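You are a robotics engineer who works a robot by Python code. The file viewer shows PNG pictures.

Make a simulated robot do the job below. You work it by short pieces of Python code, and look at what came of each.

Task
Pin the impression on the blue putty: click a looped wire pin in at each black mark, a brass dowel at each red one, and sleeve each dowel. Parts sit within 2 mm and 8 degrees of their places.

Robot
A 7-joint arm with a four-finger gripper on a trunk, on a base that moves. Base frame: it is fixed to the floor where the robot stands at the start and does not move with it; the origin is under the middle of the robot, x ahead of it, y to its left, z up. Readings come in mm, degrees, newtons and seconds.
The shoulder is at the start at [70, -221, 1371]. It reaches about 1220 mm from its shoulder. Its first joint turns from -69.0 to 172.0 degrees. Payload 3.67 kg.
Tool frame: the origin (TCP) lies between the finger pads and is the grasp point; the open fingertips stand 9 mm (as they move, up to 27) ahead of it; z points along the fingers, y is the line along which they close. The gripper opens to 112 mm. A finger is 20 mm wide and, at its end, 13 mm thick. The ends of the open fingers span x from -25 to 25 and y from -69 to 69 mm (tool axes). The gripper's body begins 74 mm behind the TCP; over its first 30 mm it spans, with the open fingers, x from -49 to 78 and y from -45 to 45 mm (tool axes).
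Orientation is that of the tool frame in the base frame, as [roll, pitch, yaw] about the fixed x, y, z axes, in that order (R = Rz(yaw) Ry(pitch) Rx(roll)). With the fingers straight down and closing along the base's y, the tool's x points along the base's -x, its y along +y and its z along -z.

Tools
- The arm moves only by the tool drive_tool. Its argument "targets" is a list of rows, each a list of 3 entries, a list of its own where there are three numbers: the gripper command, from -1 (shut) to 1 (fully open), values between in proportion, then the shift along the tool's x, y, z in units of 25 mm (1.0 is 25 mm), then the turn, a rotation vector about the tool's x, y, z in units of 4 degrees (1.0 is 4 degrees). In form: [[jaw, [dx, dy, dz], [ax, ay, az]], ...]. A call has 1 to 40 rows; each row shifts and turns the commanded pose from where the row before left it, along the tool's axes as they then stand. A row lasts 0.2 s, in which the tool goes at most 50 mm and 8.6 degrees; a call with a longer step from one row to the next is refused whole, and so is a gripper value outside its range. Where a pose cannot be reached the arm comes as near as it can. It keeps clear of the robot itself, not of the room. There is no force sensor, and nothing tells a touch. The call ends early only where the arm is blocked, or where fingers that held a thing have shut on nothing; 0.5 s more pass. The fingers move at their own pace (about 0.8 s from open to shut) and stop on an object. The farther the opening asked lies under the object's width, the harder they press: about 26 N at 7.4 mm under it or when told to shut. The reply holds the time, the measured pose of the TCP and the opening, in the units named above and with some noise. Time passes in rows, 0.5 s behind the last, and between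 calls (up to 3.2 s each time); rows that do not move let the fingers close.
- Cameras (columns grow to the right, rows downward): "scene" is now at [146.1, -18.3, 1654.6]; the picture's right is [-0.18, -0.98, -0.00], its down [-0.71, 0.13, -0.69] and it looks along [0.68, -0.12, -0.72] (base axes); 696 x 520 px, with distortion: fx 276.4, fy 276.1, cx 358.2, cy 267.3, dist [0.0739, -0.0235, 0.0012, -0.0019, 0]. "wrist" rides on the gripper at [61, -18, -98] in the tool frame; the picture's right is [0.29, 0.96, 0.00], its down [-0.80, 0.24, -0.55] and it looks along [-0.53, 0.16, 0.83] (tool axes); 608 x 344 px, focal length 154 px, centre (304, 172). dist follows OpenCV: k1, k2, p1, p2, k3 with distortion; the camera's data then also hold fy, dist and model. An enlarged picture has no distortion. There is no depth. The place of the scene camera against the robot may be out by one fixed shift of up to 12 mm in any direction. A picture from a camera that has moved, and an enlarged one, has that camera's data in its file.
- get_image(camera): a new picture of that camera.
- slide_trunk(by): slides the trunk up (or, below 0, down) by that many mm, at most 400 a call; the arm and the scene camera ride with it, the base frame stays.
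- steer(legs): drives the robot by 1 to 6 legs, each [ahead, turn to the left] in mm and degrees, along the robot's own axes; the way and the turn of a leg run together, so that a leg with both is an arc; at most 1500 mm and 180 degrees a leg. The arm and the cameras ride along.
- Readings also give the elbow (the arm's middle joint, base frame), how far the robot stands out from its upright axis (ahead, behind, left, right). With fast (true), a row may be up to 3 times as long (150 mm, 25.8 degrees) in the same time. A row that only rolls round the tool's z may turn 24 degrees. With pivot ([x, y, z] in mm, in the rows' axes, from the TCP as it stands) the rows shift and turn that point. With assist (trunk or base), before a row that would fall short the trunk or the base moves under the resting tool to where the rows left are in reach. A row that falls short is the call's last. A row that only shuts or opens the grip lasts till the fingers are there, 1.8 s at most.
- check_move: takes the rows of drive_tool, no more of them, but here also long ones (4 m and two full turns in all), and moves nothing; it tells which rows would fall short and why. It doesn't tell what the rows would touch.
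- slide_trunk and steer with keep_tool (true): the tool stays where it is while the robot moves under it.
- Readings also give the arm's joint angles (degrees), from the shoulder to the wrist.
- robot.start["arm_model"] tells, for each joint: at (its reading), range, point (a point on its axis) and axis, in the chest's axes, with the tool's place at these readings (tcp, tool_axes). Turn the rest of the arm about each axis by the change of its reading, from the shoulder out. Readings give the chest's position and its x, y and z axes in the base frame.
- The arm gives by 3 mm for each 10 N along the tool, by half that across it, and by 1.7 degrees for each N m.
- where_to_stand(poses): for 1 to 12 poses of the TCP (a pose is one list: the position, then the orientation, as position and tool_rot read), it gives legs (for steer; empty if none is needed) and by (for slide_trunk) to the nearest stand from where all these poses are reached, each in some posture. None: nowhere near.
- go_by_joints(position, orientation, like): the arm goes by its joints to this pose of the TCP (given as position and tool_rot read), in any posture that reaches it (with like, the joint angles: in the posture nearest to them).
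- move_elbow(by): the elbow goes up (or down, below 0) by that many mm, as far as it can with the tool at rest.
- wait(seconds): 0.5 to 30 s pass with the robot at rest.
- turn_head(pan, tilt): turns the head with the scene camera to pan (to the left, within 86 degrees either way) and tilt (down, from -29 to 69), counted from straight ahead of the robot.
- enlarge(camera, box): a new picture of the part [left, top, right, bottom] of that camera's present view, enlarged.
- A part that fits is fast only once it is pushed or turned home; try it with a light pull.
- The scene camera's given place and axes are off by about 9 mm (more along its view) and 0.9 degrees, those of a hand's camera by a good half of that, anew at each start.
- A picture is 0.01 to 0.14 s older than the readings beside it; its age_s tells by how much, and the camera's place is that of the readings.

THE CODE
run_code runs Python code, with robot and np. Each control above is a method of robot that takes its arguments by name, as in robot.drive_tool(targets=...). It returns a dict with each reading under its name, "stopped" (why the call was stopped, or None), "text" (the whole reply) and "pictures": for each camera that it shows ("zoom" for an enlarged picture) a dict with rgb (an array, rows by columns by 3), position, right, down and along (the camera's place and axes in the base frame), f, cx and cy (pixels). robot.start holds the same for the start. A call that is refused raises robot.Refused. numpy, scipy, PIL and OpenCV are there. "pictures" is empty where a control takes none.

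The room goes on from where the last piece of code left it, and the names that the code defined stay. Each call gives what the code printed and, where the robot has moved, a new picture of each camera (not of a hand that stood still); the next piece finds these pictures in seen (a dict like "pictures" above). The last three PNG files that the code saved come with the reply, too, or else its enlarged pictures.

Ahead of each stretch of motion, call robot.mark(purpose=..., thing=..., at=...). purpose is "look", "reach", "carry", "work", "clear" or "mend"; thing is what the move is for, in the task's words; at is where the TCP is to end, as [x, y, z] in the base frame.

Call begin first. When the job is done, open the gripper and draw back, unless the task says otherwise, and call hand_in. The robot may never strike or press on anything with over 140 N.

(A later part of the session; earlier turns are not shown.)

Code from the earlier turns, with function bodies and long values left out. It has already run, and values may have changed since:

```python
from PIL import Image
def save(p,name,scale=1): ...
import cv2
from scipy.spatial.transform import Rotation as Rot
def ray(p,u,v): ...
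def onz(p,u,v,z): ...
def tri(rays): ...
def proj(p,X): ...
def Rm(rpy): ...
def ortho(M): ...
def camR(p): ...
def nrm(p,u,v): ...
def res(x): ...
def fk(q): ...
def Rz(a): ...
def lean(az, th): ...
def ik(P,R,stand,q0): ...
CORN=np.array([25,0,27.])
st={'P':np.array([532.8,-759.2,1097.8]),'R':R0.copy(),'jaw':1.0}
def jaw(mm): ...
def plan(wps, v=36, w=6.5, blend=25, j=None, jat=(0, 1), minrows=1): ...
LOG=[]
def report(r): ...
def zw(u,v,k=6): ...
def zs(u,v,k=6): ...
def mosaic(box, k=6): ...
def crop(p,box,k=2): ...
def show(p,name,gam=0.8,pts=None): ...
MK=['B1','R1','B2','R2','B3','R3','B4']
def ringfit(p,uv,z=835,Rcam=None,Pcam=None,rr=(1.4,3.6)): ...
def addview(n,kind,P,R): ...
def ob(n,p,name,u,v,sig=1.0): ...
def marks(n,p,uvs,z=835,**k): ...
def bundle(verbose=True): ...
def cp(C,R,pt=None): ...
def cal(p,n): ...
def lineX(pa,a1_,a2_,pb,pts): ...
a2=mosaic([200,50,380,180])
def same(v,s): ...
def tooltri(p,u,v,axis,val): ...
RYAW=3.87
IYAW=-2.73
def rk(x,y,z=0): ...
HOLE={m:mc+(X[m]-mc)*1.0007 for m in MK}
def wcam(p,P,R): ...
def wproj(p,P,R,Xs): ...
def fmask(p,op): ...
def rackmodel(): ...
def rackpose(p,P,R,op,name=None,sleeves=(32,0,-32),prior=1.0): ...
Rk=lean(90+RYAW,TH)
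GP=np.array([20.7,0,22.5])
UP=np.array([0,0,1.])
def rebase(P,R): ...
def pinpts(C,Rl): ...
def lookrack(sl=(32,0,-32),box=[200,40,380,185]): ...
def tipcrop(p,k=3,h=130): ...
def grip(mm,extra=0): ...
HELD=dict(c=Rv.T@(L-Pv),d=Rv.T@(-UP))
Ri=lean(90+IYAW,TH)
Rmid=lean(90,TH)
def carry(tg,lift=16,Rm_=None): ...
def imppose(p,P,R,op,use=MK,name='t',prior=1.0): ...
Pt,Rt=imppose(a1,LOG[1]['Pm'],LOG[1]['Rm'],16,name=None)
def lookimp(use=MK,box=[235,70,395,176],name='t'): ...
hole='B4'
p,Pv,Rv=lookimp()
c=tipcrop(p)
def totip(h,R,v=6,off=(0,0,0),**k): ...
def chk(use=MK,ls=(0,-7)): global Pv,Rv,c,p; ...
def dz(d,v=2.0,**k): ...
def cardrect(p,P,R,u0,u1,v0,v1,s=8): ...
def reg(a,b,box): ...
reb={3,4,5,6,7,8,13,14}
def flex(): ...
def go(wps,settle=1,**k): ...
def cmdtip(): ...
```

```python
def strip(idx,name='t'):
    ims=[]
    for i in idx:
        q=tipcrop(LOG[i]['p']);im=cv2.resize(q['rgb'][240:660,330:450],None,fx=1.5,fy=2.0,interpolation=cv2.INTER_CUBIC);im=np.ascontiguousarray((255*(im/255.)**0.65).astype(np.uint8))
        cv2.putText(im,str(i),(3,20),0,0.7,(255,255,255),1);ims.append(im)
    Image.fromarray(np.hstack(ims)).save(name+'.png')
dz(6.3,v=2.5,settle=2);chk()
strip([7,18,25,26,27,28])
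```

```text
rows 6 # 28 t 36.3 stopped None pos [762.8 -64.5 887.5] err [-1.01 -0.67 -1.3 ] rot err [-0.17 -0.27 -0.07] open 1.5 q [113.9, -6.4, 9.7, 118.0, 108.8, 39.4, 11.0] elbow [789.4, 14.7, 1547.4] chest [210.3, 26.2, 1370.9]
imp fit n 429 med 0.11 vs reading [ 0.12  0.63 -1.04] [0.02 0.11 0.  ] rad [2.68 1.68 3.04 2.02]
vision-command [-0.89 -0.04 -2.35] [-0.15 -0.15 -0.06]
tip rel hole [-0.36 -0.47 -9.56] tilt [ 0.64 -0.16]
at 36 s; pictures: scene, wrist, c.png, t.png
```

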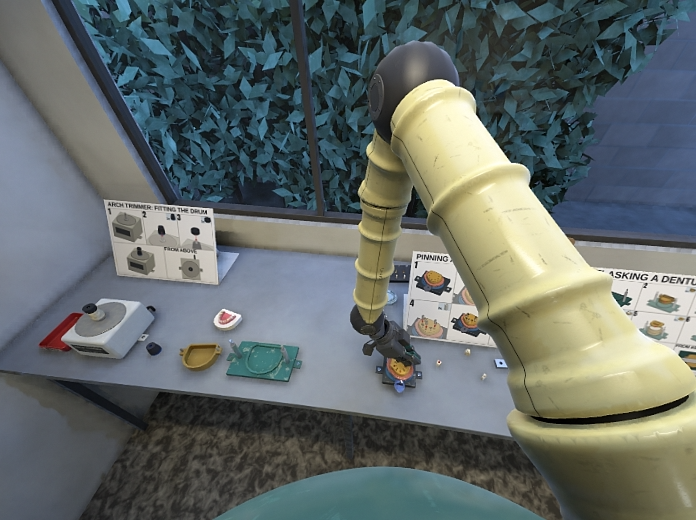

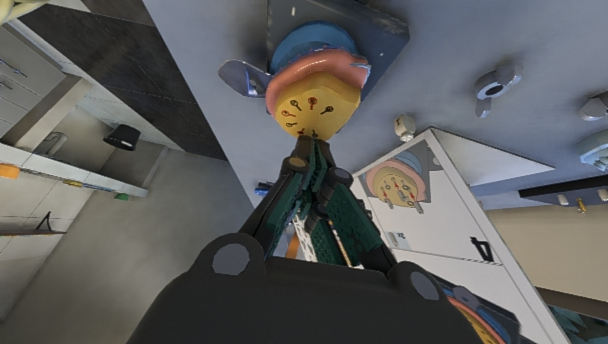

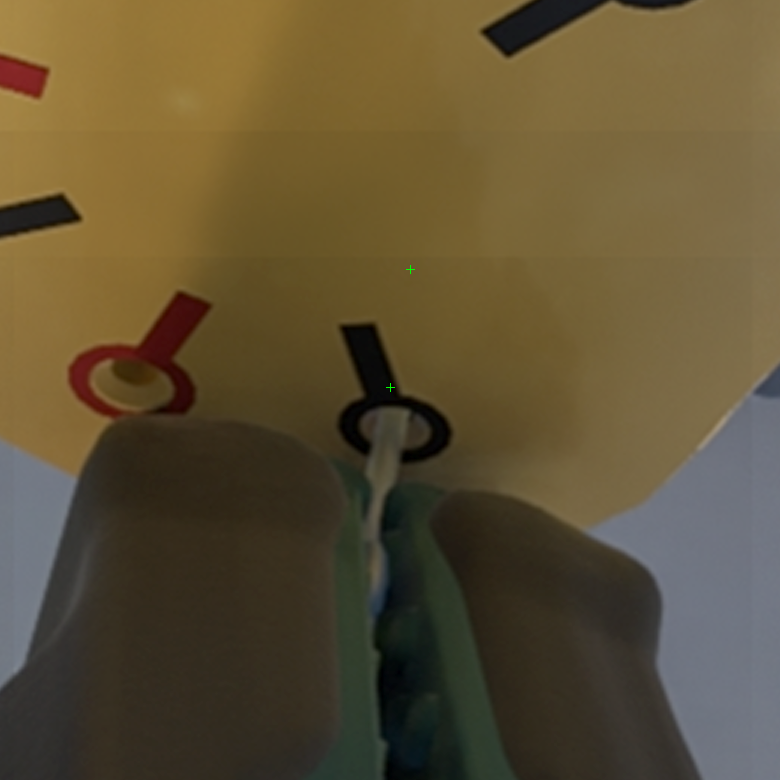

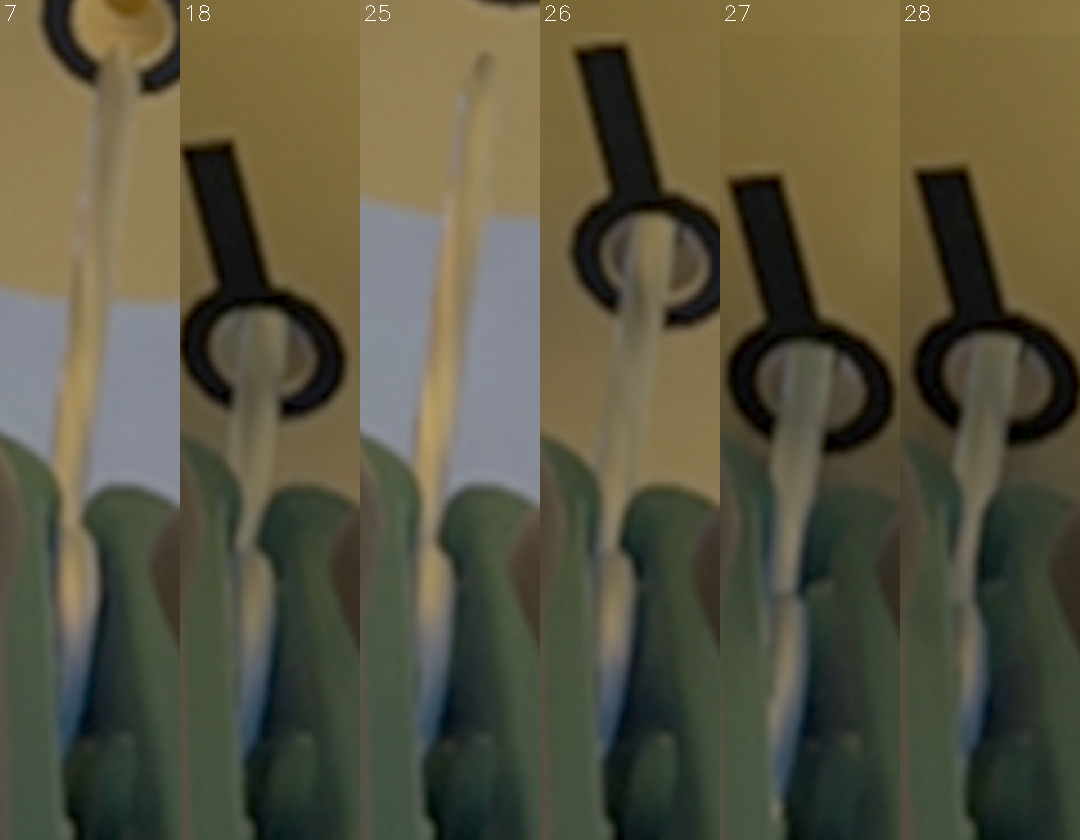

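```python
dz(1.5,v=1.0,settle=2);chk()
strip([26,27,28,29])
```

```text
rows 4 # 29 t 37.2 stopped None pos [763.1 -63.7 887. ] err [-0.71  0.13 -3.3 ] rot err [-0.17 -0.19 -0.12] open 1.5 q [114.0, -6.3, 9.7, 118.1, 108.6, 39.2, 11.0] elbow [786.7, 12.5, 1549.2] chest [210.3, 26.3, 1371.0]
imp fit n 441 med 0.12 vs reading [-0.17 -0.35 -0.1 ] [0.2  0.06 0.1 ] rad [2.68 1.67 3.03 2.02]
vision-command [-0.88 -0.22 -3.4 ] [ 0.03 -0.13 -0.02]
tip rel hole [-0.38 -0.5  -9.09] tilt [0.61 0.03]
at 37 s; pictures: scene, wrist, c.png, t.png
```

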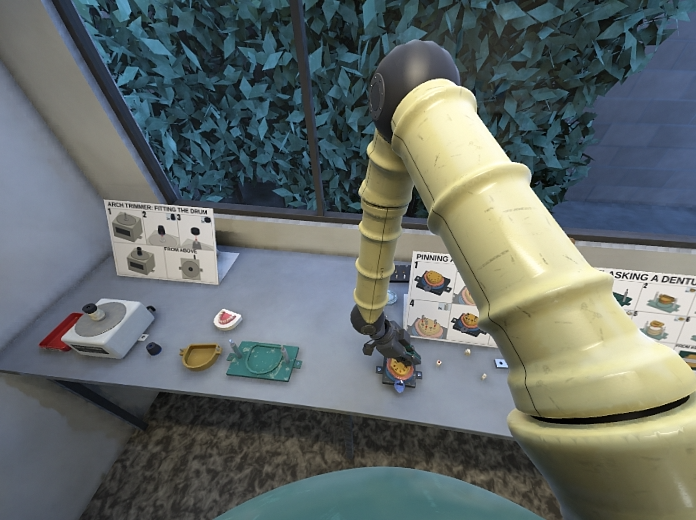

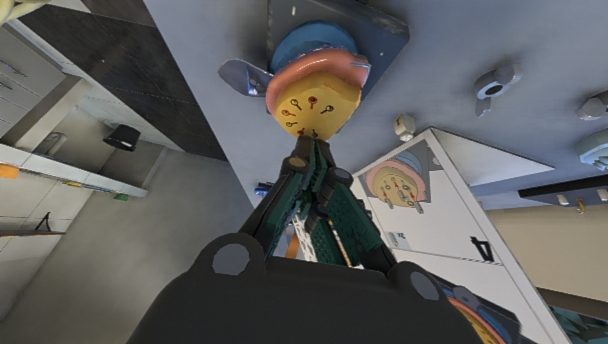

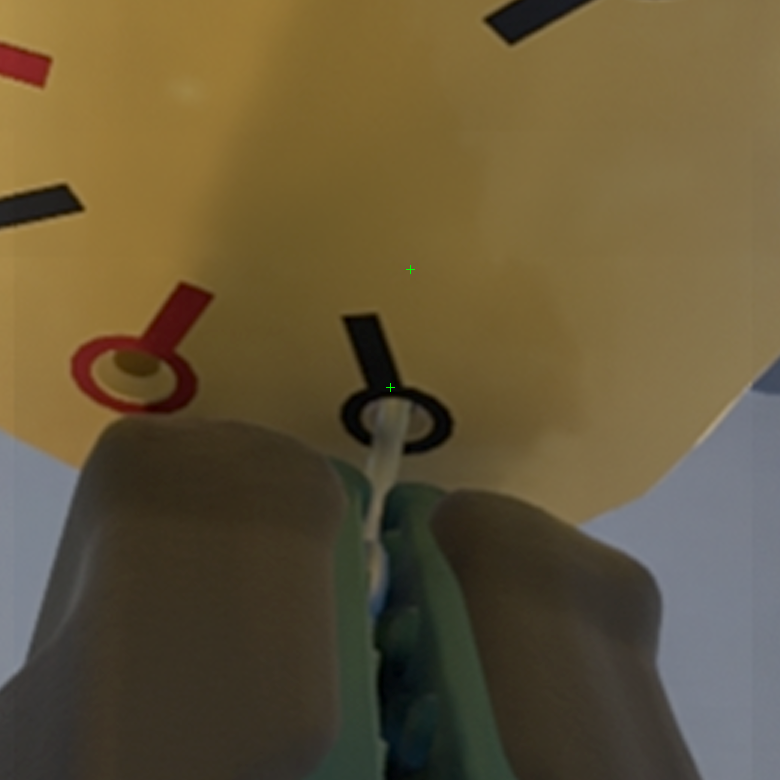

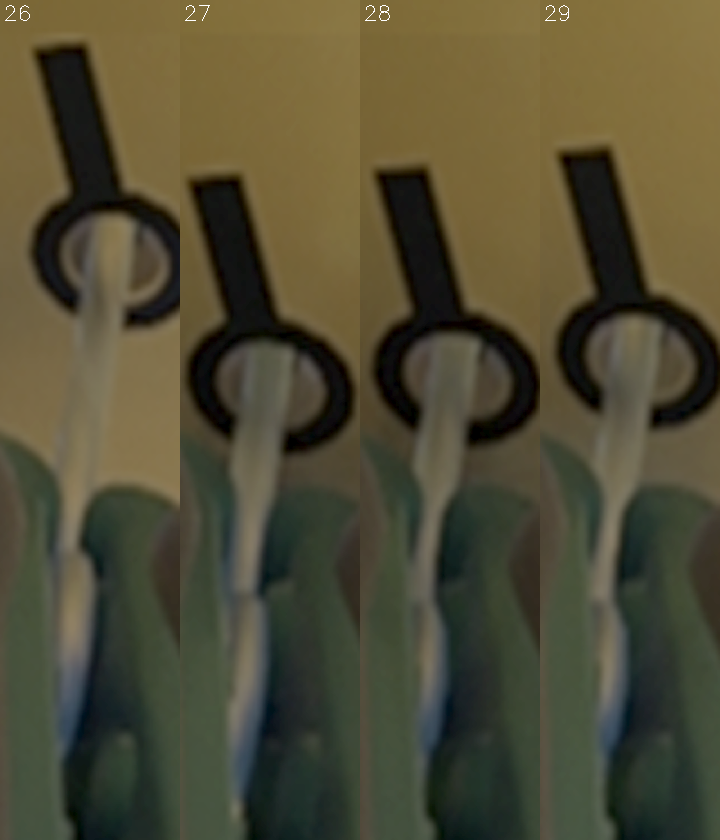

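```python
dz(1.5,v=1.0,settle=2);chk()
strip([27,28,29,30])
```

```text
rows 4 # 30 t 38.1 stopped None pos [761.4 -62.9 888.4] err [-2.41  0.93 -3.4 ] rot err [ 0.03 -0.12 -0.08] open 1.2 q [114.1, -6.2, 9.7, 118.1, 108.6, 39.2, 10.9] elbow [787.0, 14.9, 1547.6] chest [210.3, 26.4, 1371.0]
imp fit n 482 med 0.12 vs reading [ 1.68 -1.26 -0.86] [0.04 0.07 0.06] rad [2.68 1.67 3.03 2.02]
vision-command [-0.74 -0.34 -4.26] [ 0.07 -0.05 -0.02]
tip rel hole [-0.29 -0.58 -8.45] tilt [0.53 0.07]
at 38 s; pictures: scene, wrist, c.png, t.png
```

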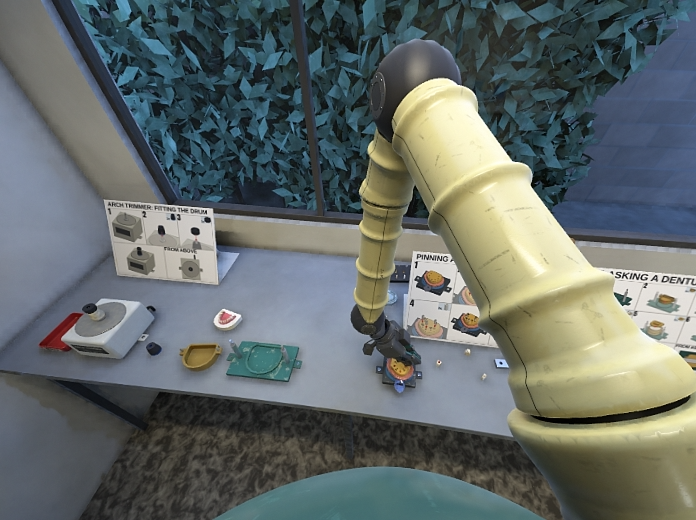

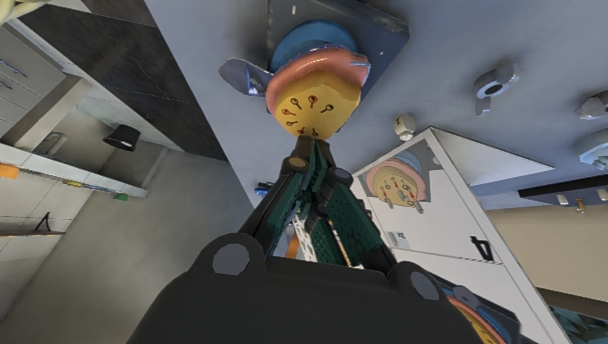

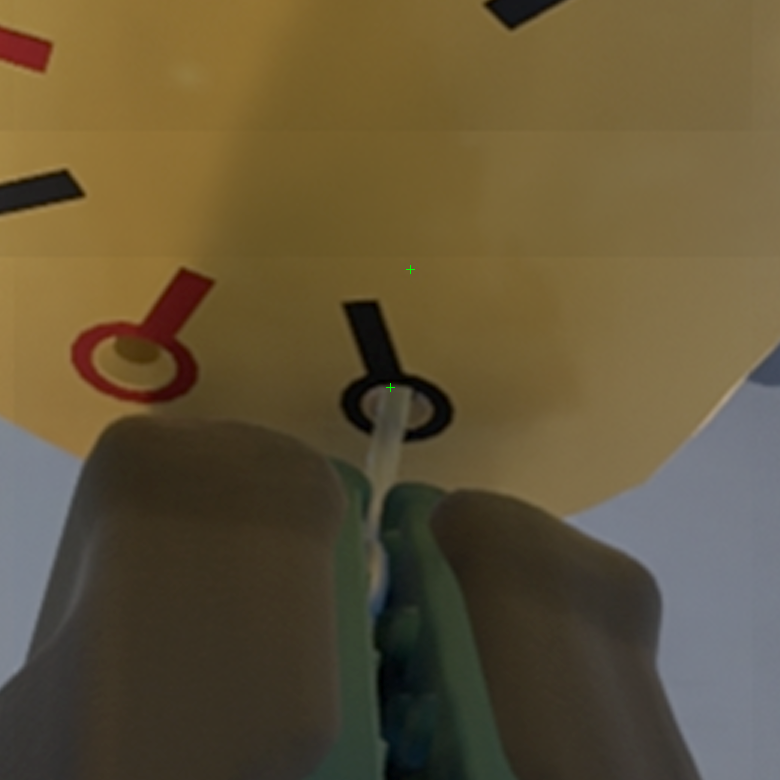

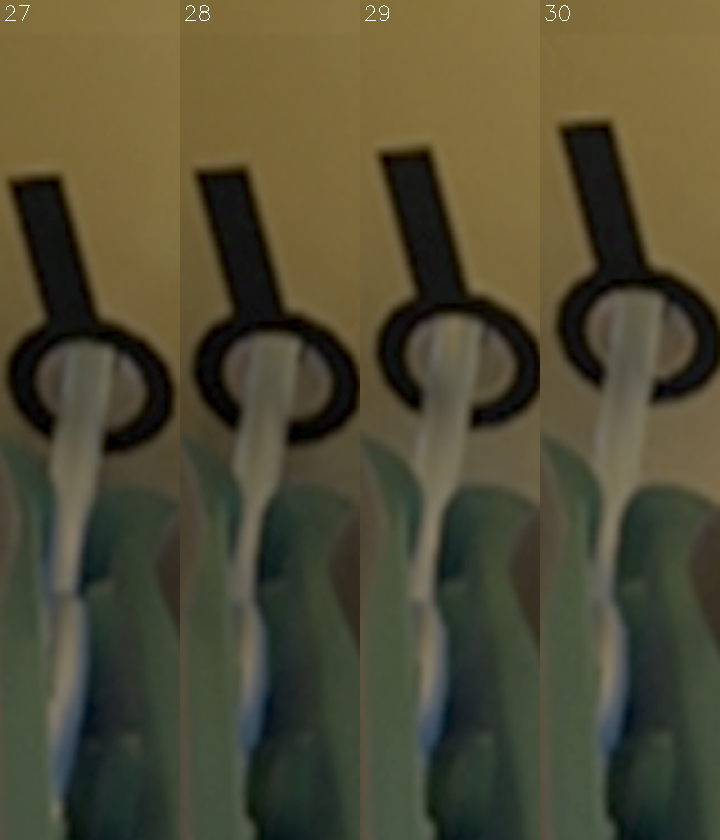

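```python
robot.mark(purpose='clear',thing='looped wire pin',at=st['P'].tolist())
grip(10,extra=1);chk()
Ls=HOLE[hole]+11.0*UP
show(c,'c',0.7,pts=wproj(c,Pv,Rv,pinpts(Ls,Rz(IYAW))));show(c,'c0',0.7)
```

```text
# 31 t 38.9 stopped None pos [763.3 -65.  888.7] err [-0.51 -1.17 -3.1 ] rot err [ 0.04 -0.03 -0.14] open 10.1 q [114.3, -6.1, 9.8, 118.2, 108.7, 39.3, 10.7] elbow [789.7, 11.6, 1549.9] chest [210.0, 26.3, 1371.0]
imp fit n 534 med 0.12 vs reading [-0.2   0.27  0.61] [0.06 0.04 0.1 ] rad [2.68 1.68 3.03 2.02]
vision-command [-0.72 -0.91 -2.49] [ 0.1   0.   -0.04]
tip rel hole [-0.32 -1.12 -6.68] tilt [0.48 0.1 ]
at 39 s; pictures: scene, wrist, c.png, c0.png
```

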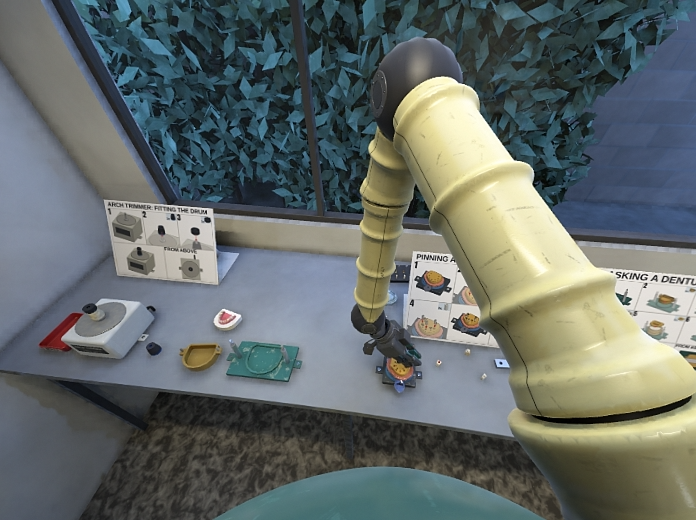

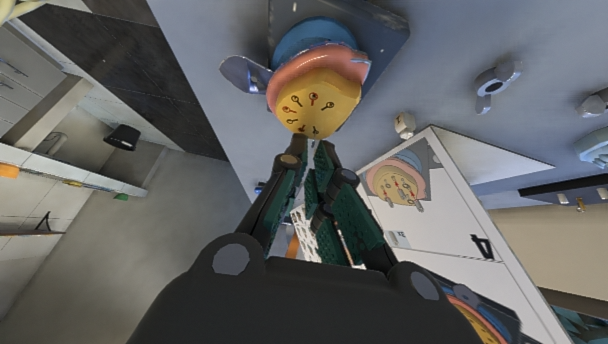

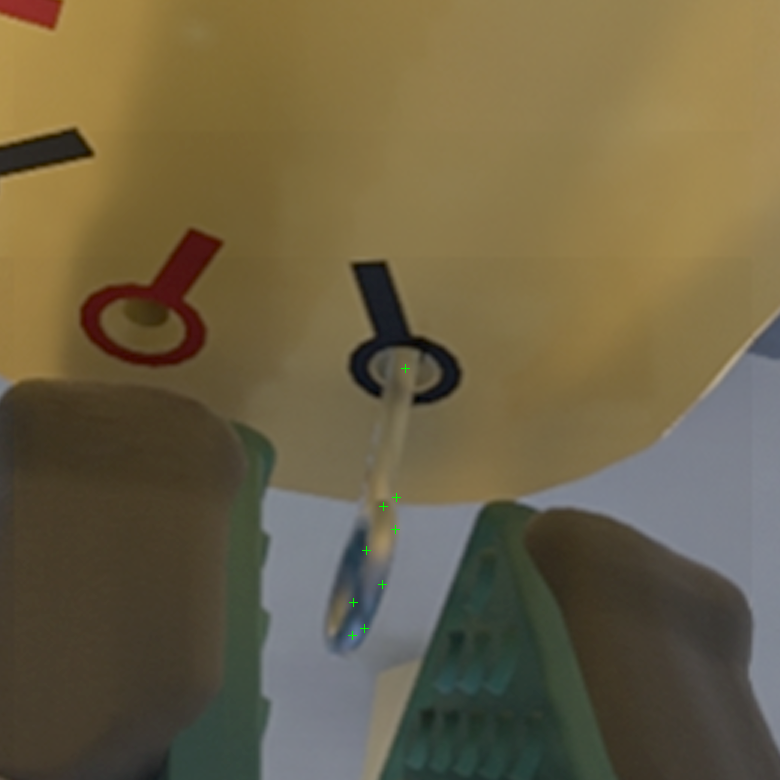

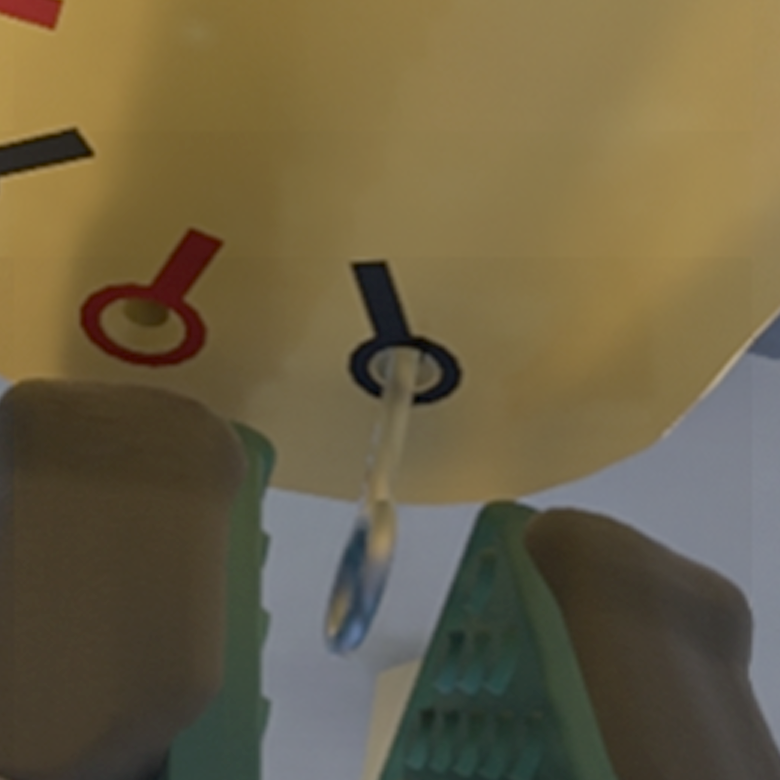

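```python
LOG[2]['Pv'],LOG[2]['Rv']=rackpose(a2,LOG[2]['Pm'],LOG[2]['Rm'],11)
LOG[1]['Pv'],LOG[1]['Rv']=Pt,Rt
ICP,ICR=LOG[1]['P'].copy(),LOG[1]['R'].copy();IC={1:(ICP,ICR)}
for i in range(2,len(LOG)):
    Pb,Rb=(LOG[i-1]['Pv'],LOG[i-1]['Rv']) if i in reb else (LOG[i-1]['P'],LOG[i-1]['R'])
    ICP=ICP+ICR@Rb.T@(LOG[i]['P']-Pb);ICR=ICR@Rb.T@LOG[i]['R'];IC[i]=(ICP,ICR)
free=[1,2,3,4,5,6,7,8,9,13,14,24,25,26,31]
dR=Rot.from_matrix([LOG[i]['Rv']@IC[i][1].T for i in free]).mean().as_matrix();print(np.degrees(Rot.from_matrix(dR).as_rotvec()))
dP=np.mean([LOG[i]['Pv']-dR@IC[i][0] for i in (8,9,14,26)],0)
for i in free: print(i,LOG[i]['Pv']-dR@IC[i][0]-dP,np.degrees(Rot.from_matrix(LOG[i]['Rv']@(dR@IC[i][1]).T).as_rotvec()))
print(dR@ICP+dP-st['P'],np.degrees(Rot.from_matrix(dR@ICR@st['R'].T).as_rotvec()))
```

```text
rack fit n 179 med 0.07 vs reading [ 0.1  -0.2   0.06] [-0.1  -0.02  0.04]
[0.05 0.06 0.12]
1 [-0.14 -0.47 -1.06] [-0.01 -0.06 -0.08]
2 [-0.21  0.35 -2.87] [-0.05  0.1   0.01]
3 [ 1.71 -0.54 -1.29] [-0.02 -0.14 -0.24]
4 [ 2.7  -0.43 -1.01] [-0.01  0.12  0.08]
5 [ 2.76 -0.65 -1.57] [0.   0.13 0.08]
6 [-0.64 -0.08 -2.27] [ 0.04 -0.02  0.05]
7 [-0.51  0.02 -2.65] [ 0.03  0.08 -0.01]
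8 [-0.5   0.14 -0.33] [0.06 0.01 0.01]
9 [-0.28  0.26 -0.13] [-0.04  0.12  0.05]
13 [0.7  0.03 0.32] [ 0.05 -0.09  0.02]
14 [0.56 0.1  0.44] [-0.11 -0.03  0.02]
24 [-0.4  -0.62 -1.71] [0.02 0.01 0.02]
25 [ 0.56 -0.67 -1.47] [ 0.04 -0.01  0.02]
26 [ 0.22 -0.5   0.02] [-0.14 -0.12 -0.02]
31 [-0.01 -0.87 -2.17] [ 0.15 -0.09 -0.02]
[-0.71 -0.04 -0.32] [-0.05  0.09 -0.02]
at 39 s; pictures: none, as the robot has not moved
```

```python
rebase(dR@ICP+dP,dR@ICR)
EOFF=np.array([2.0,-0.5,-1.3])
def fetch(tg,thing,lift=18,op=11,Rm_=None):
    P,R=st['P'].copy(),st['R'].copy();C=P+R@CORN
    robot.mark(purpose='reach',thing=thing,at=tg[0].tolist())
    r1=[[st['jaw'],(R.T@UP*d/25).tolist(),[0,0,0]] for d in(6,lift-6)]
    rebase(P+lift*UP,R);T=(tg[0]-EOFF,tg[1]);Ct=T[0]+T[1]@CORN
    w=[cp((C[0]+4,C[1]+2,C[2]+lift+14),R),cp((880,15,905),Rmid if Rm_ is None else Rm_),cp((1085,15,890),Rmid)]
    if Ct[1]<-45: w.append(cp((Ct[0]-25,-15,880),T[1]))
    w+=[cp((Ct[0],Ct[1]+3,858),T[1]),(T[0]+16*UP,T[1])]
    r2,P2,R2,path=plan(w,v=42,blend=24,j=jaw(op) if abs(jaw(op)-st['jaw'])>3/56 else None,jat=(0.2,1))
    r3=[[r2[-1][0],(R2.T@UP*d/25).tolist(),[0,0,0]] for d in(-7,-5,-3,-1,0)]
    r=robot.drive_tool(targets=r1+r2+r3);rebase(*T);st['jaw']=r2[-1][0];report(r)
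    if r['stopped']: print(r['text'])
L=rk(30,16,11.1);fetch(cp(L,Rk,GP),'looped wire pin')
p,Pv,Rv=lookrack();print('loop in tool',Rv.T@(L-Pv))
c=tipcrop(p);show(c,'t',0.7,pts=wproj(c,Pv,Rv,pinpts(L,Rz(RYAW))))
sI=zs(398,369,16);show(sI,'s')
```

```text
# 32 t 43.6 stopped None pos [1210.   -56.1  854.9] err [ 0.24 -0.25 -0.22] rot err [-0.21  0.07 -0.13] open 10.1 q [88.6, 5.3, 17.2, 41.4, 121.6, 67.7, -50.4] elbow [843.7, -75.3, 1323.6] chest [209.8, 26.2, 1370.5]
rack fit n 166 med 0.07 vs reading [ 1.04 -0.5  -0.51] [ 0.04 -0.07 -0.03]
vision-command [ 1.28 -0.75 -0.74] [-0.16 -0.   -0.15]
loop in tool [21.25  0.73 22.79]
at 44 s; pictures: scene, wrist, t.png, s.png
```

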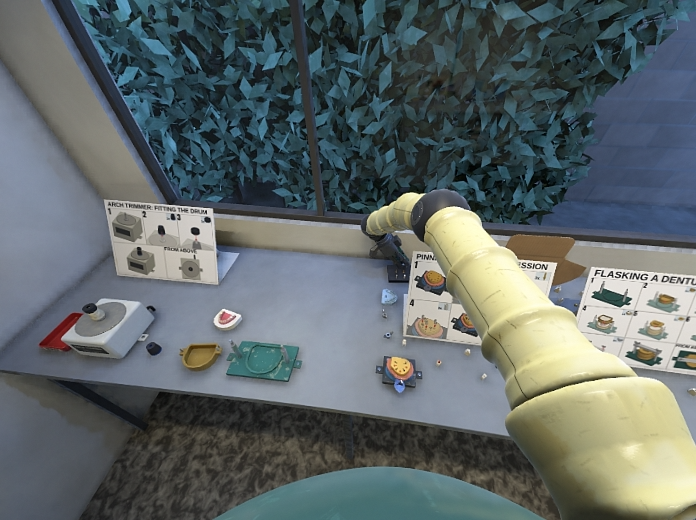

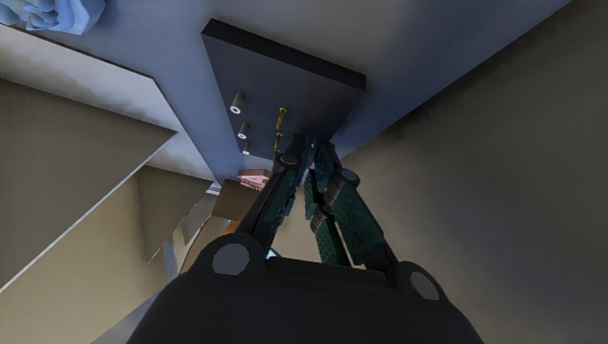

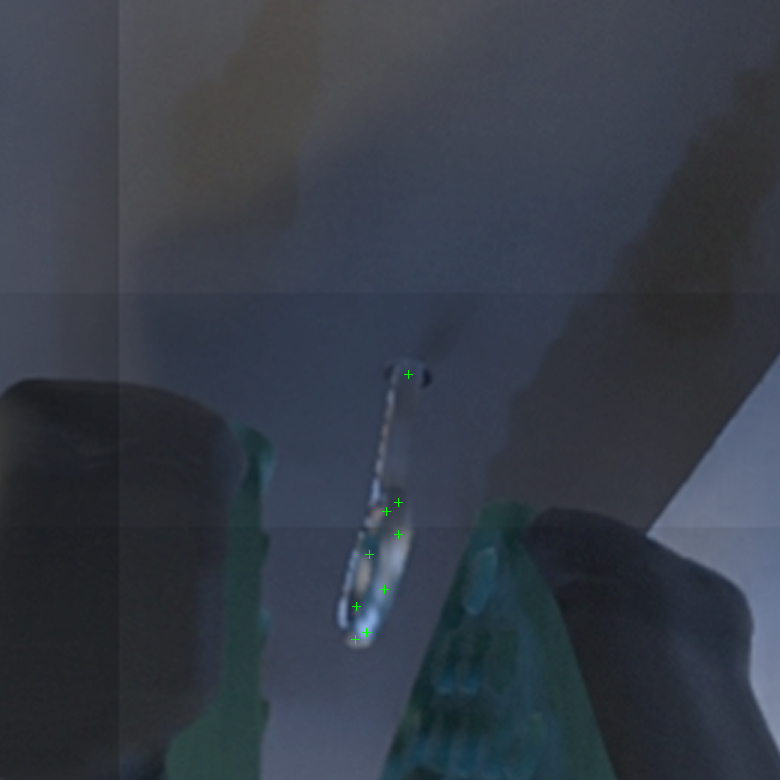

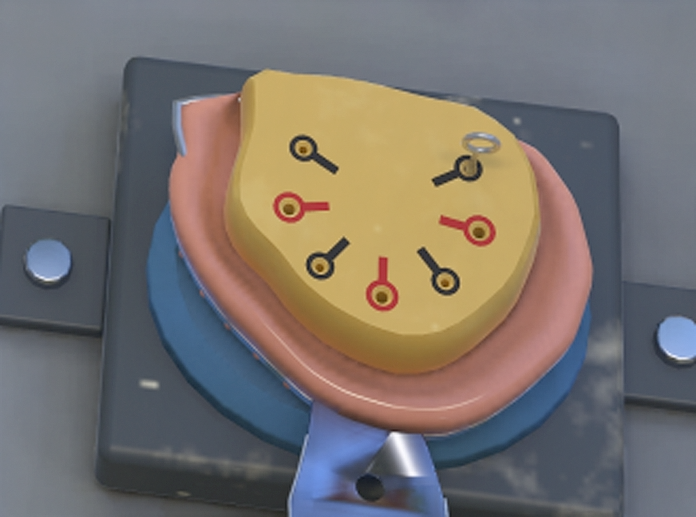

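```python
def close(dt=(0,0,0)):
    dt=np.array(dt,float);rows=[]
    if np.linalg.norm(dt)>0.3: rows.append([st['jaw'],(dt/25).tolist(),[0,0,0]]);st['P']=st['P']+st['R']@dt
    rows+=[[-1,[0,0,0],[0,0,0]]]*2
    r=robot.drive_tool(targets=rows);st['jaw']=-1;report(r)
def takepin():
    global p,Pv,Rv,HELD
    e=Rv.T@(L-Pv)-GP;close((0,e[1],0) if np.abs(e[[0,2]]).max()<1.2 else e)
    p,Pv,Rv=lookrack(box=[190,5,390,180]);HELD=dict(c=Rv.T@(L-Pv),d=Rv.T@(-UP));print('loop in tool',HELD['c']);HELD['c'][1]=-0.07;HELD['tip']=HELD['c']+18*HELD['d']
    c=tipcrop(p);show(c,'t',0.7,pts=wproj(c,Pv,Rv,pinpts(L,Rz(RYAW))))
def bring(thing,R,h=5.5,**k):
    tg=cp(HOLE[hole]+h*UP+[0.3,0,0],R,HELD['tip'])
    robot.mark(purpose='carry',thing=thing,at=tg[0].tolist());carry(tg,**k)
takepin();hole='B3'
if 0.5<LOG[-1]['op']<2.5:
    bring('looped wire pin',Ri);chk()
```

```text
# 33 t 44.4 stopped None pos [1211.5  -57.1  854.2] err [ 1.02 -1.3  -0.92] rot err [-0.11  0.16 -0.08] open 1.0 q [88.4, 5.2, 17.3, 40.9, 121.7, 68.0, -50.7] elbow [844.3, -73.4, 1322.2] chest [209.9, 26.1, 1370.5]
rack fit n 184 med 0.04 vs reading [0.5  1.22 0.38] [-0.03 -0.02 -0.06]
vision-command [ 1.51 -0.08 -0.54] [-0.14  0.14 -0.15]
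loop in tool [20.82 -0.2  23.33]
# 34 t 48.7 stopped None pos [741.  -59.6 902.8] err [ 0.   -1.68  0.28] rot err [-0.1   0.09 -0.13] open 1.0 q [115.7, -7.8, 10.5, 120.8, 109.6, 38.6, 12.0] elbow [776.9, 25.9, 1562.7] chest [209.3, 26.3, 1371.5]
imp fit n 562 med 0.12 vs reading [ 0.56  0.55 -0.89] [0.03 0.04 0.11] rad [2.68 1.68 3.03 2.02]
vision-command [ 0.56 -1.12 -0.61] [-0.06  0.12 -0.02]
tip rel hole [ 0.75 -1.18  4.88] tilt [0.03 0.07]
at 49 s; pictures: scene, wrist, t.png, c.png
```

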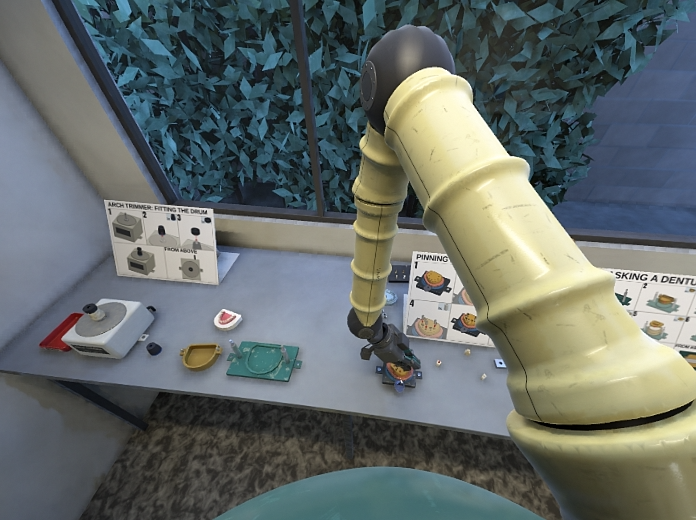

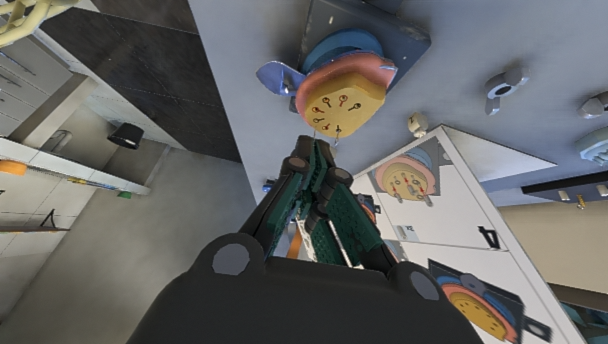

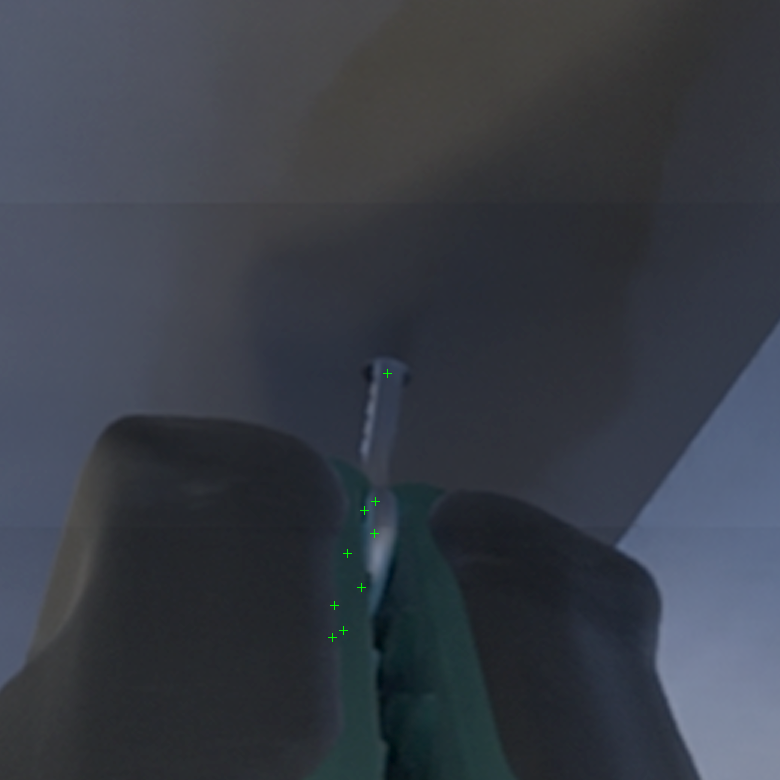

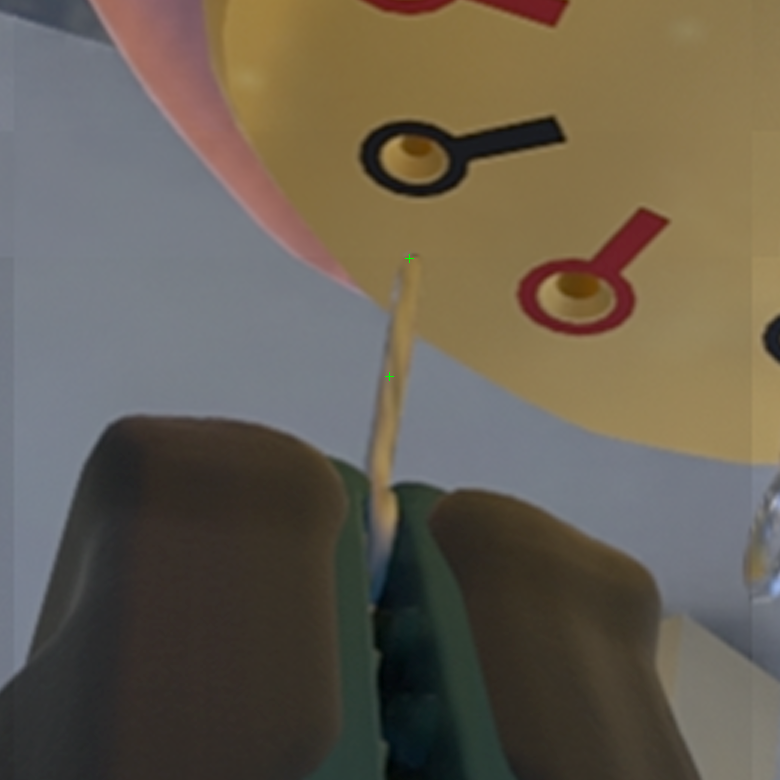

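```python
def tipnow(): return Pv+Rv@HELD['tip']-HOLE[hole]
def aim(h,v=3,**k):
    d=np.array([0,0,h])-tipnow();print('step',d);return go([(st['P']+d,st['R'])],v=v,**k)
aim(0.8);chk()
```

```text
step [-0.75  1.18 -4.08]
rows 3 # 35 t 49.5 stopped None pos [742.  -58.2 897.4] err [ 1.76 -1.45 -1.04] rot err [-0.19  0.17 -0.19] open 1.0 q [115.2, -7.9, 10.6, 120.4, 109.7, 38.7, 12.1] elbow [777.3, 28.8, 1561.7] chest [209.5, 26.2, 1371.5]
imp fit n 550 med 0.12 vs reading [-0.96  0.65  0.75] [0.13 0.07 0.17] rad [2.68 1.68 3.03 2.02]
vision-command [ 0.8  -0.8  -0.29] [-0.06  0.24 -0.02]
tip rel hole [0.14 0.32 1.12] tilt [-0.09  0.07]
at 50 s; pictures: scene, wrist, c.png
```

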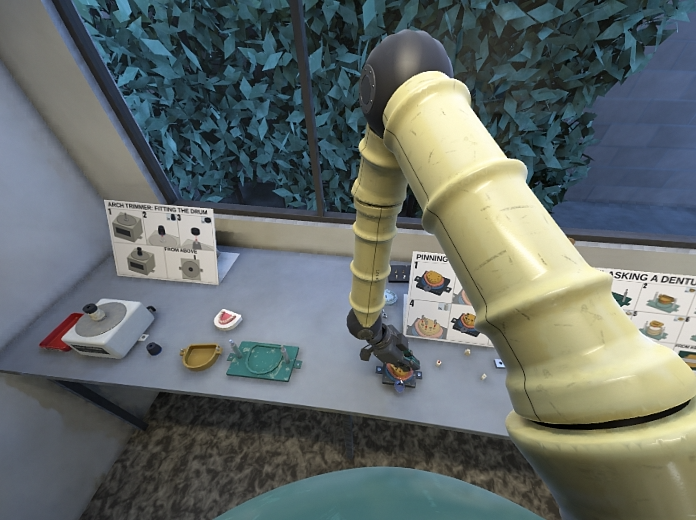

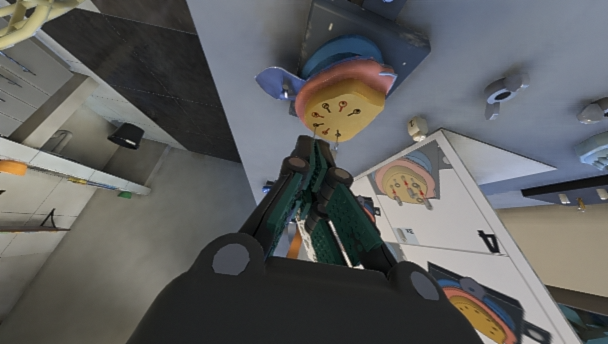

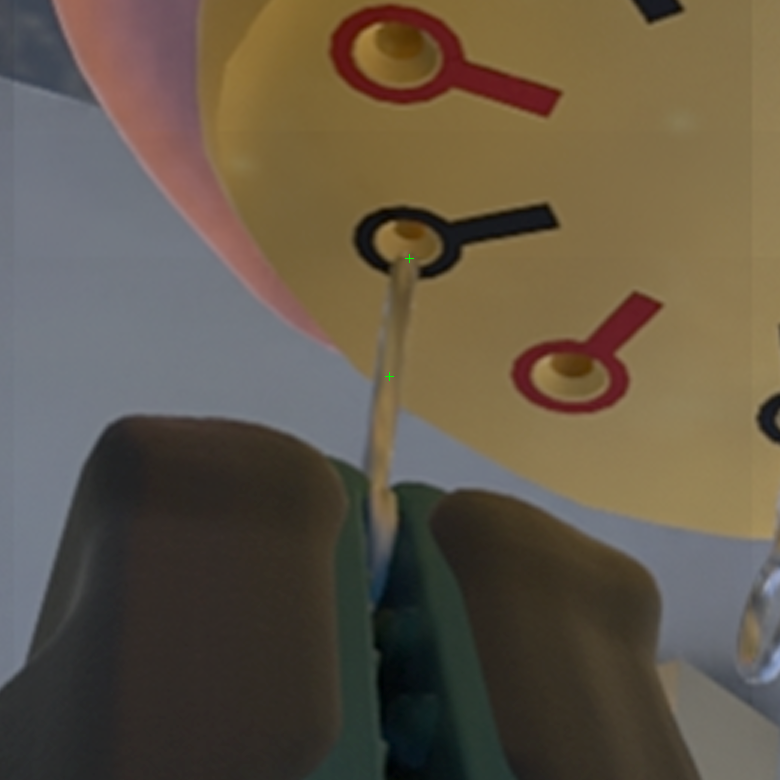

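```python
def seat(thing,depth=6.3,over=7.5,use=MK):
    global E0
    robot.mark(purpose='work',thing=thing,at=cp(HOLE[hole]-(depth+0.7)*UP,st['R'],HELD['tip'])[0].tolist())
    aim(-depth,v=3.5);chk(use);t=tipnow();E0=(Pv-st['P'])[2]
    if t[2]>-depth+2.6 or np.abs(t[:2]).max()>1.2: print('NOT IN');return False
    h=st['R'][:,0].copy();h[2]=0;h/=np.linalg.norm(h)
    go([(st['P']+[-0.6*t[0],-0.6*t[1],-over-(t[2]+depth)]-0.4*h,st['R'])],v=4.5,settle=1);chk(use);return True
ok=seat('looped wire pin');strip([35,36,len(LOG)-1])
```

```text
step [-0.14 -0.32 -7.42]
rows 5 # 36 t 50.7 stopped None pos [741.1 -56.3 891.3] err [1.   0.77 0.28] rot err [-0.3   0.1  -0.23] open 1.0 q [114.5, -8.2, 10.3, 120.1, 109.2, 38.4, 12.9] elbow [780.3, 30.6, 1552.0] chest [209.5, 26.4, 1371.5]
imp fit n 494 med 0.11 vs reading [-0.72 -1.23  0.18] [ 0.18 -0.05  0.13] rad [2.68 1.68 3.03 2.02]
vision-command [ 0.28 -0.46  0.46] [-0.12  0.04 -0.1 ]
tip rel hole [-0.35  0.3  -5.55] tilt [0.11 0.01]
rows 3 # 37 t 51.5 stopped None pos [740.5 -57.6 887.9] err [0.21 0.05 5.13] rot err [-0.3   0.01 -0.27] open 1.0 q [114.0, -8.3, 10.2, 119.7, 108.9, 38.3, 13.1] elbow [780.0, 30.6, 1548.3] chest [208.3, 26.2, 1371.1]
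imp fit n 409 med 0.11 vs reading [-0.07  0.6  -0.14] [ 0.17 -0.08  0.15] rad [2.68 1.68 3.03 2.02]
vision-command [0.14 0.64 4.99] [-0.13 -0.06 -0.12]
tip rel hole [-0.2   0.81 -9.27] tilt [0.21 0.  ]
at 52 s; pictures: scene, wrist, c.png, t.png
```

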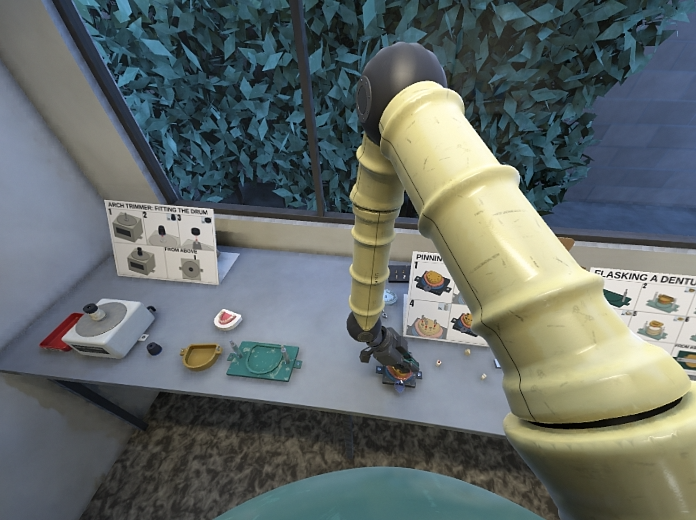

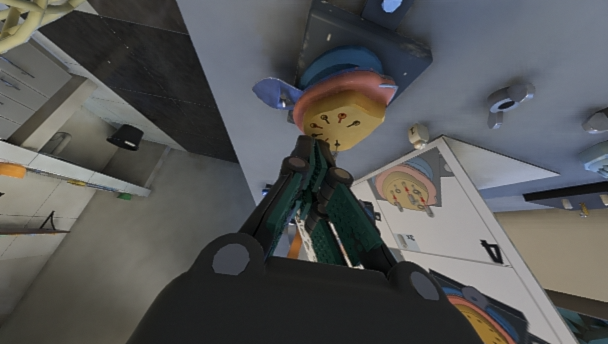

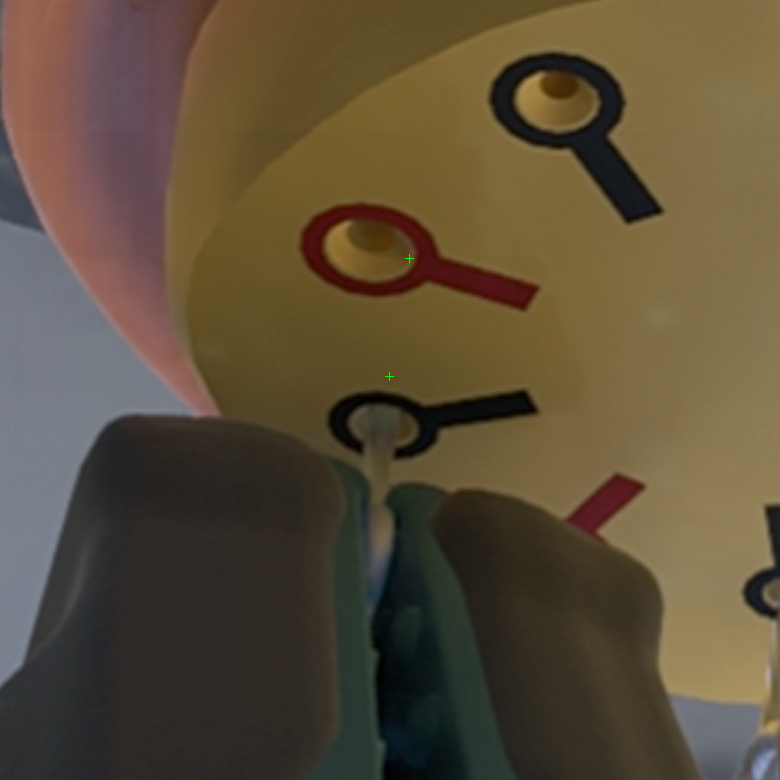

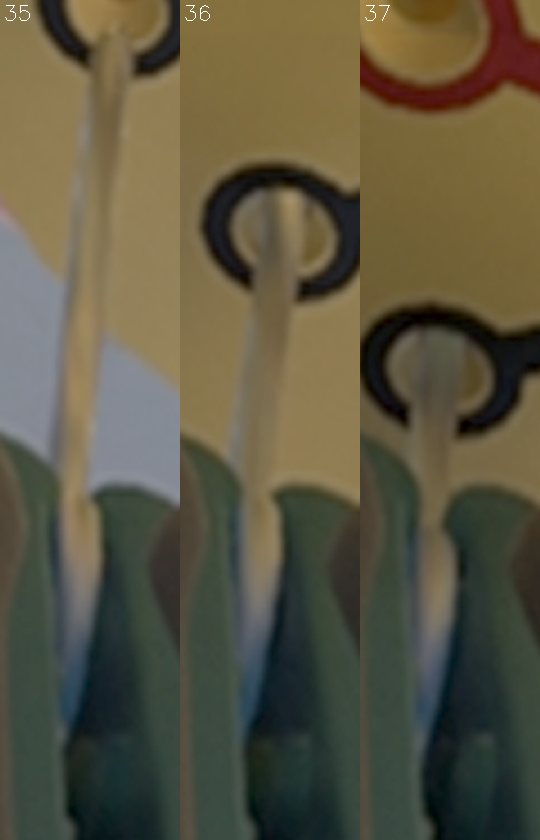

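```python
def pull(x=5.3,use=MK):
    lag=(Pv-st['P'])[2]-E0;z0=tipnow()[2]
    dz(lag+x,v=2.5,settle=2);chk(use);print('rose',(tipnow()[2]-z0).round(2),'lag',((Pv-st['P'])[2]-E0).round(2))
pull();strip([36,37,38])
```

```text
rows 9 # 38 t 53.4 stopped None pos [740.3 -56.  890.6] err [ 0.01  1.65 -2.  ] rot err [ 0.1  -0.   -0.07] open 1.0 q [114.3, -8.0, 10.4, 120.0, 108.8, 38.2, 13.0] elbow [780.6, 26.3, 1550.5] chest [208.9, 27.0, 1370.2]
imp fit n 455 med 0.11 vs reading [ 0.33 -1.31 -1.03] [ 0.1   0.12 -0.  ] rad [2.68 1.68 3.03 2.02]
vision-command [ 0.34  0.34 -3.04] [ 0.2   0.11 -0.07]
tip rel hole [-0.16  0.78 -7.45] tilt [0.04 0.32]
rose 1.82 lag -3.5
at 53 s; pictures: scene, wrist, c.png, t.png
```

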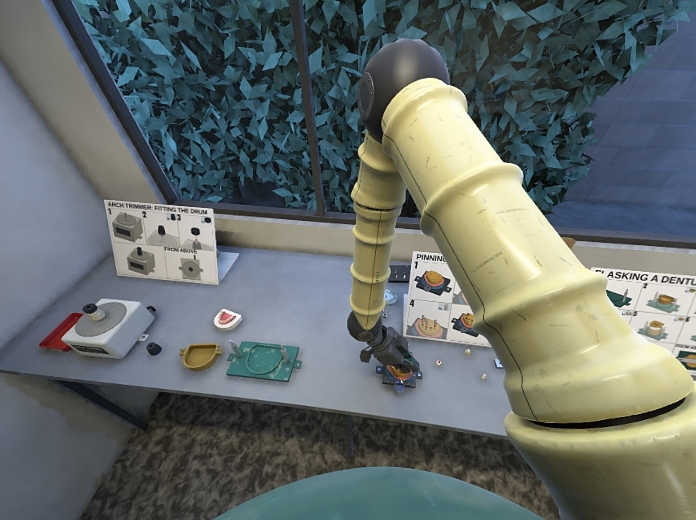

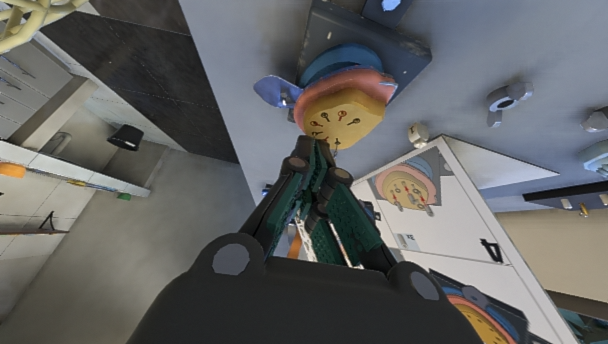

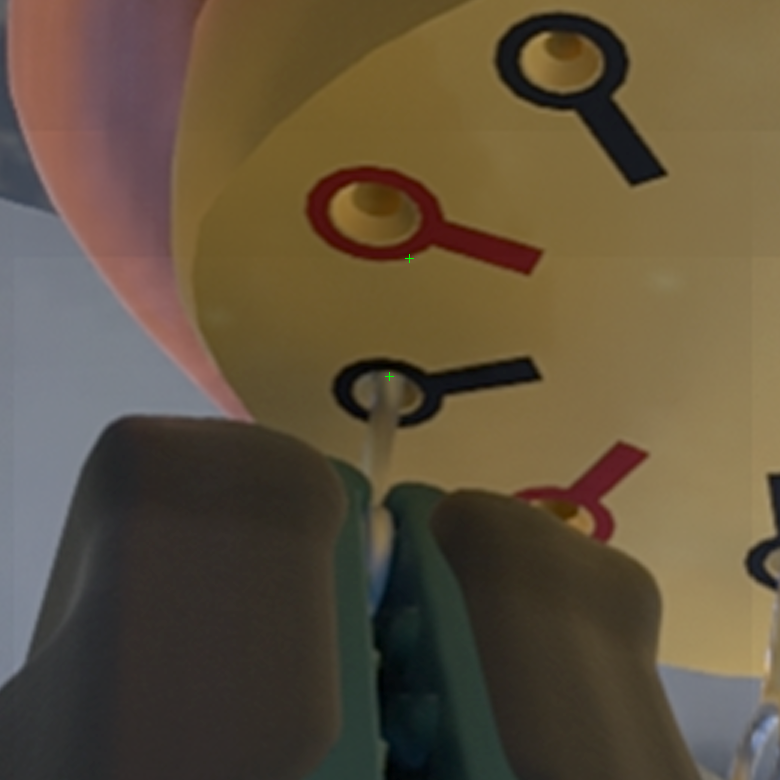

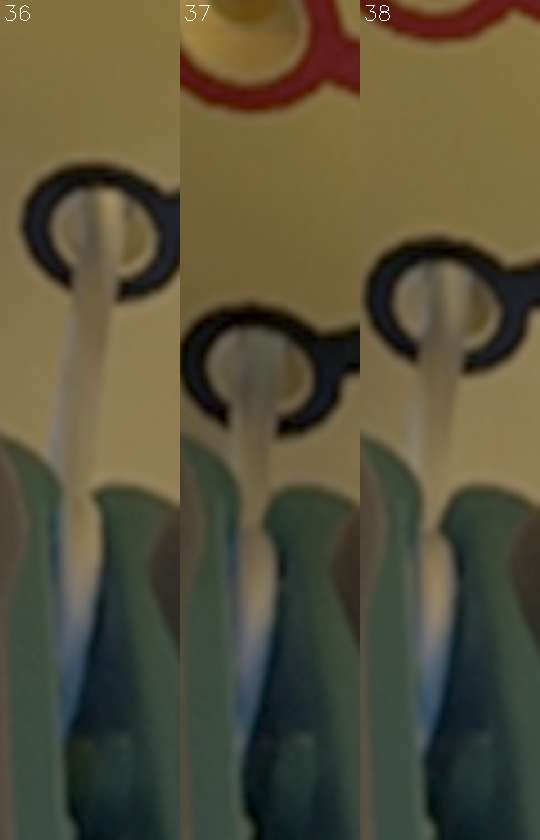

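```python
def more(d=1.2,use=MK):
    z0=tipnow()[2];dz(d,v=1.0,settle=2);chk(use);print('rose',(tipnow()[2]-z0).round(2),'of',d,'lag',((Pv-st['P'])[2]-E0).round(2))
more();strip([36,37,38,39])
```

```text
rows 4 # 39 t 54.3 stopped None pos [740.5 -57.1 889.8] err [ 0.21  0.55 -4.  ] rot err [ 0.1  -0.   -0.17] open 1.0 q [114.5, -8.0, 10.4, 120.2, 108.7, 38.1, 13.2] elbow [780.4, 30.0, 1551.0] chest [209.0, 26.9, 1370.3]
imp fit n 481 med 0.11 vs reading [-0.2  -0.42  1.15] [0.1  0.03 0.12] rad [2.68 1.68 3.03 2.02]
vision-command [ 0.01  0.13 -2.85] [ 0.2   0.02 -0.05]
tip rel hole [-0.41  0.58 -6.06] tilt [0.13 0.33]
rose 1.38 of 1.2 lag -3.31
at 54 s; pictures: scene, wrist, c.png, t.png
```

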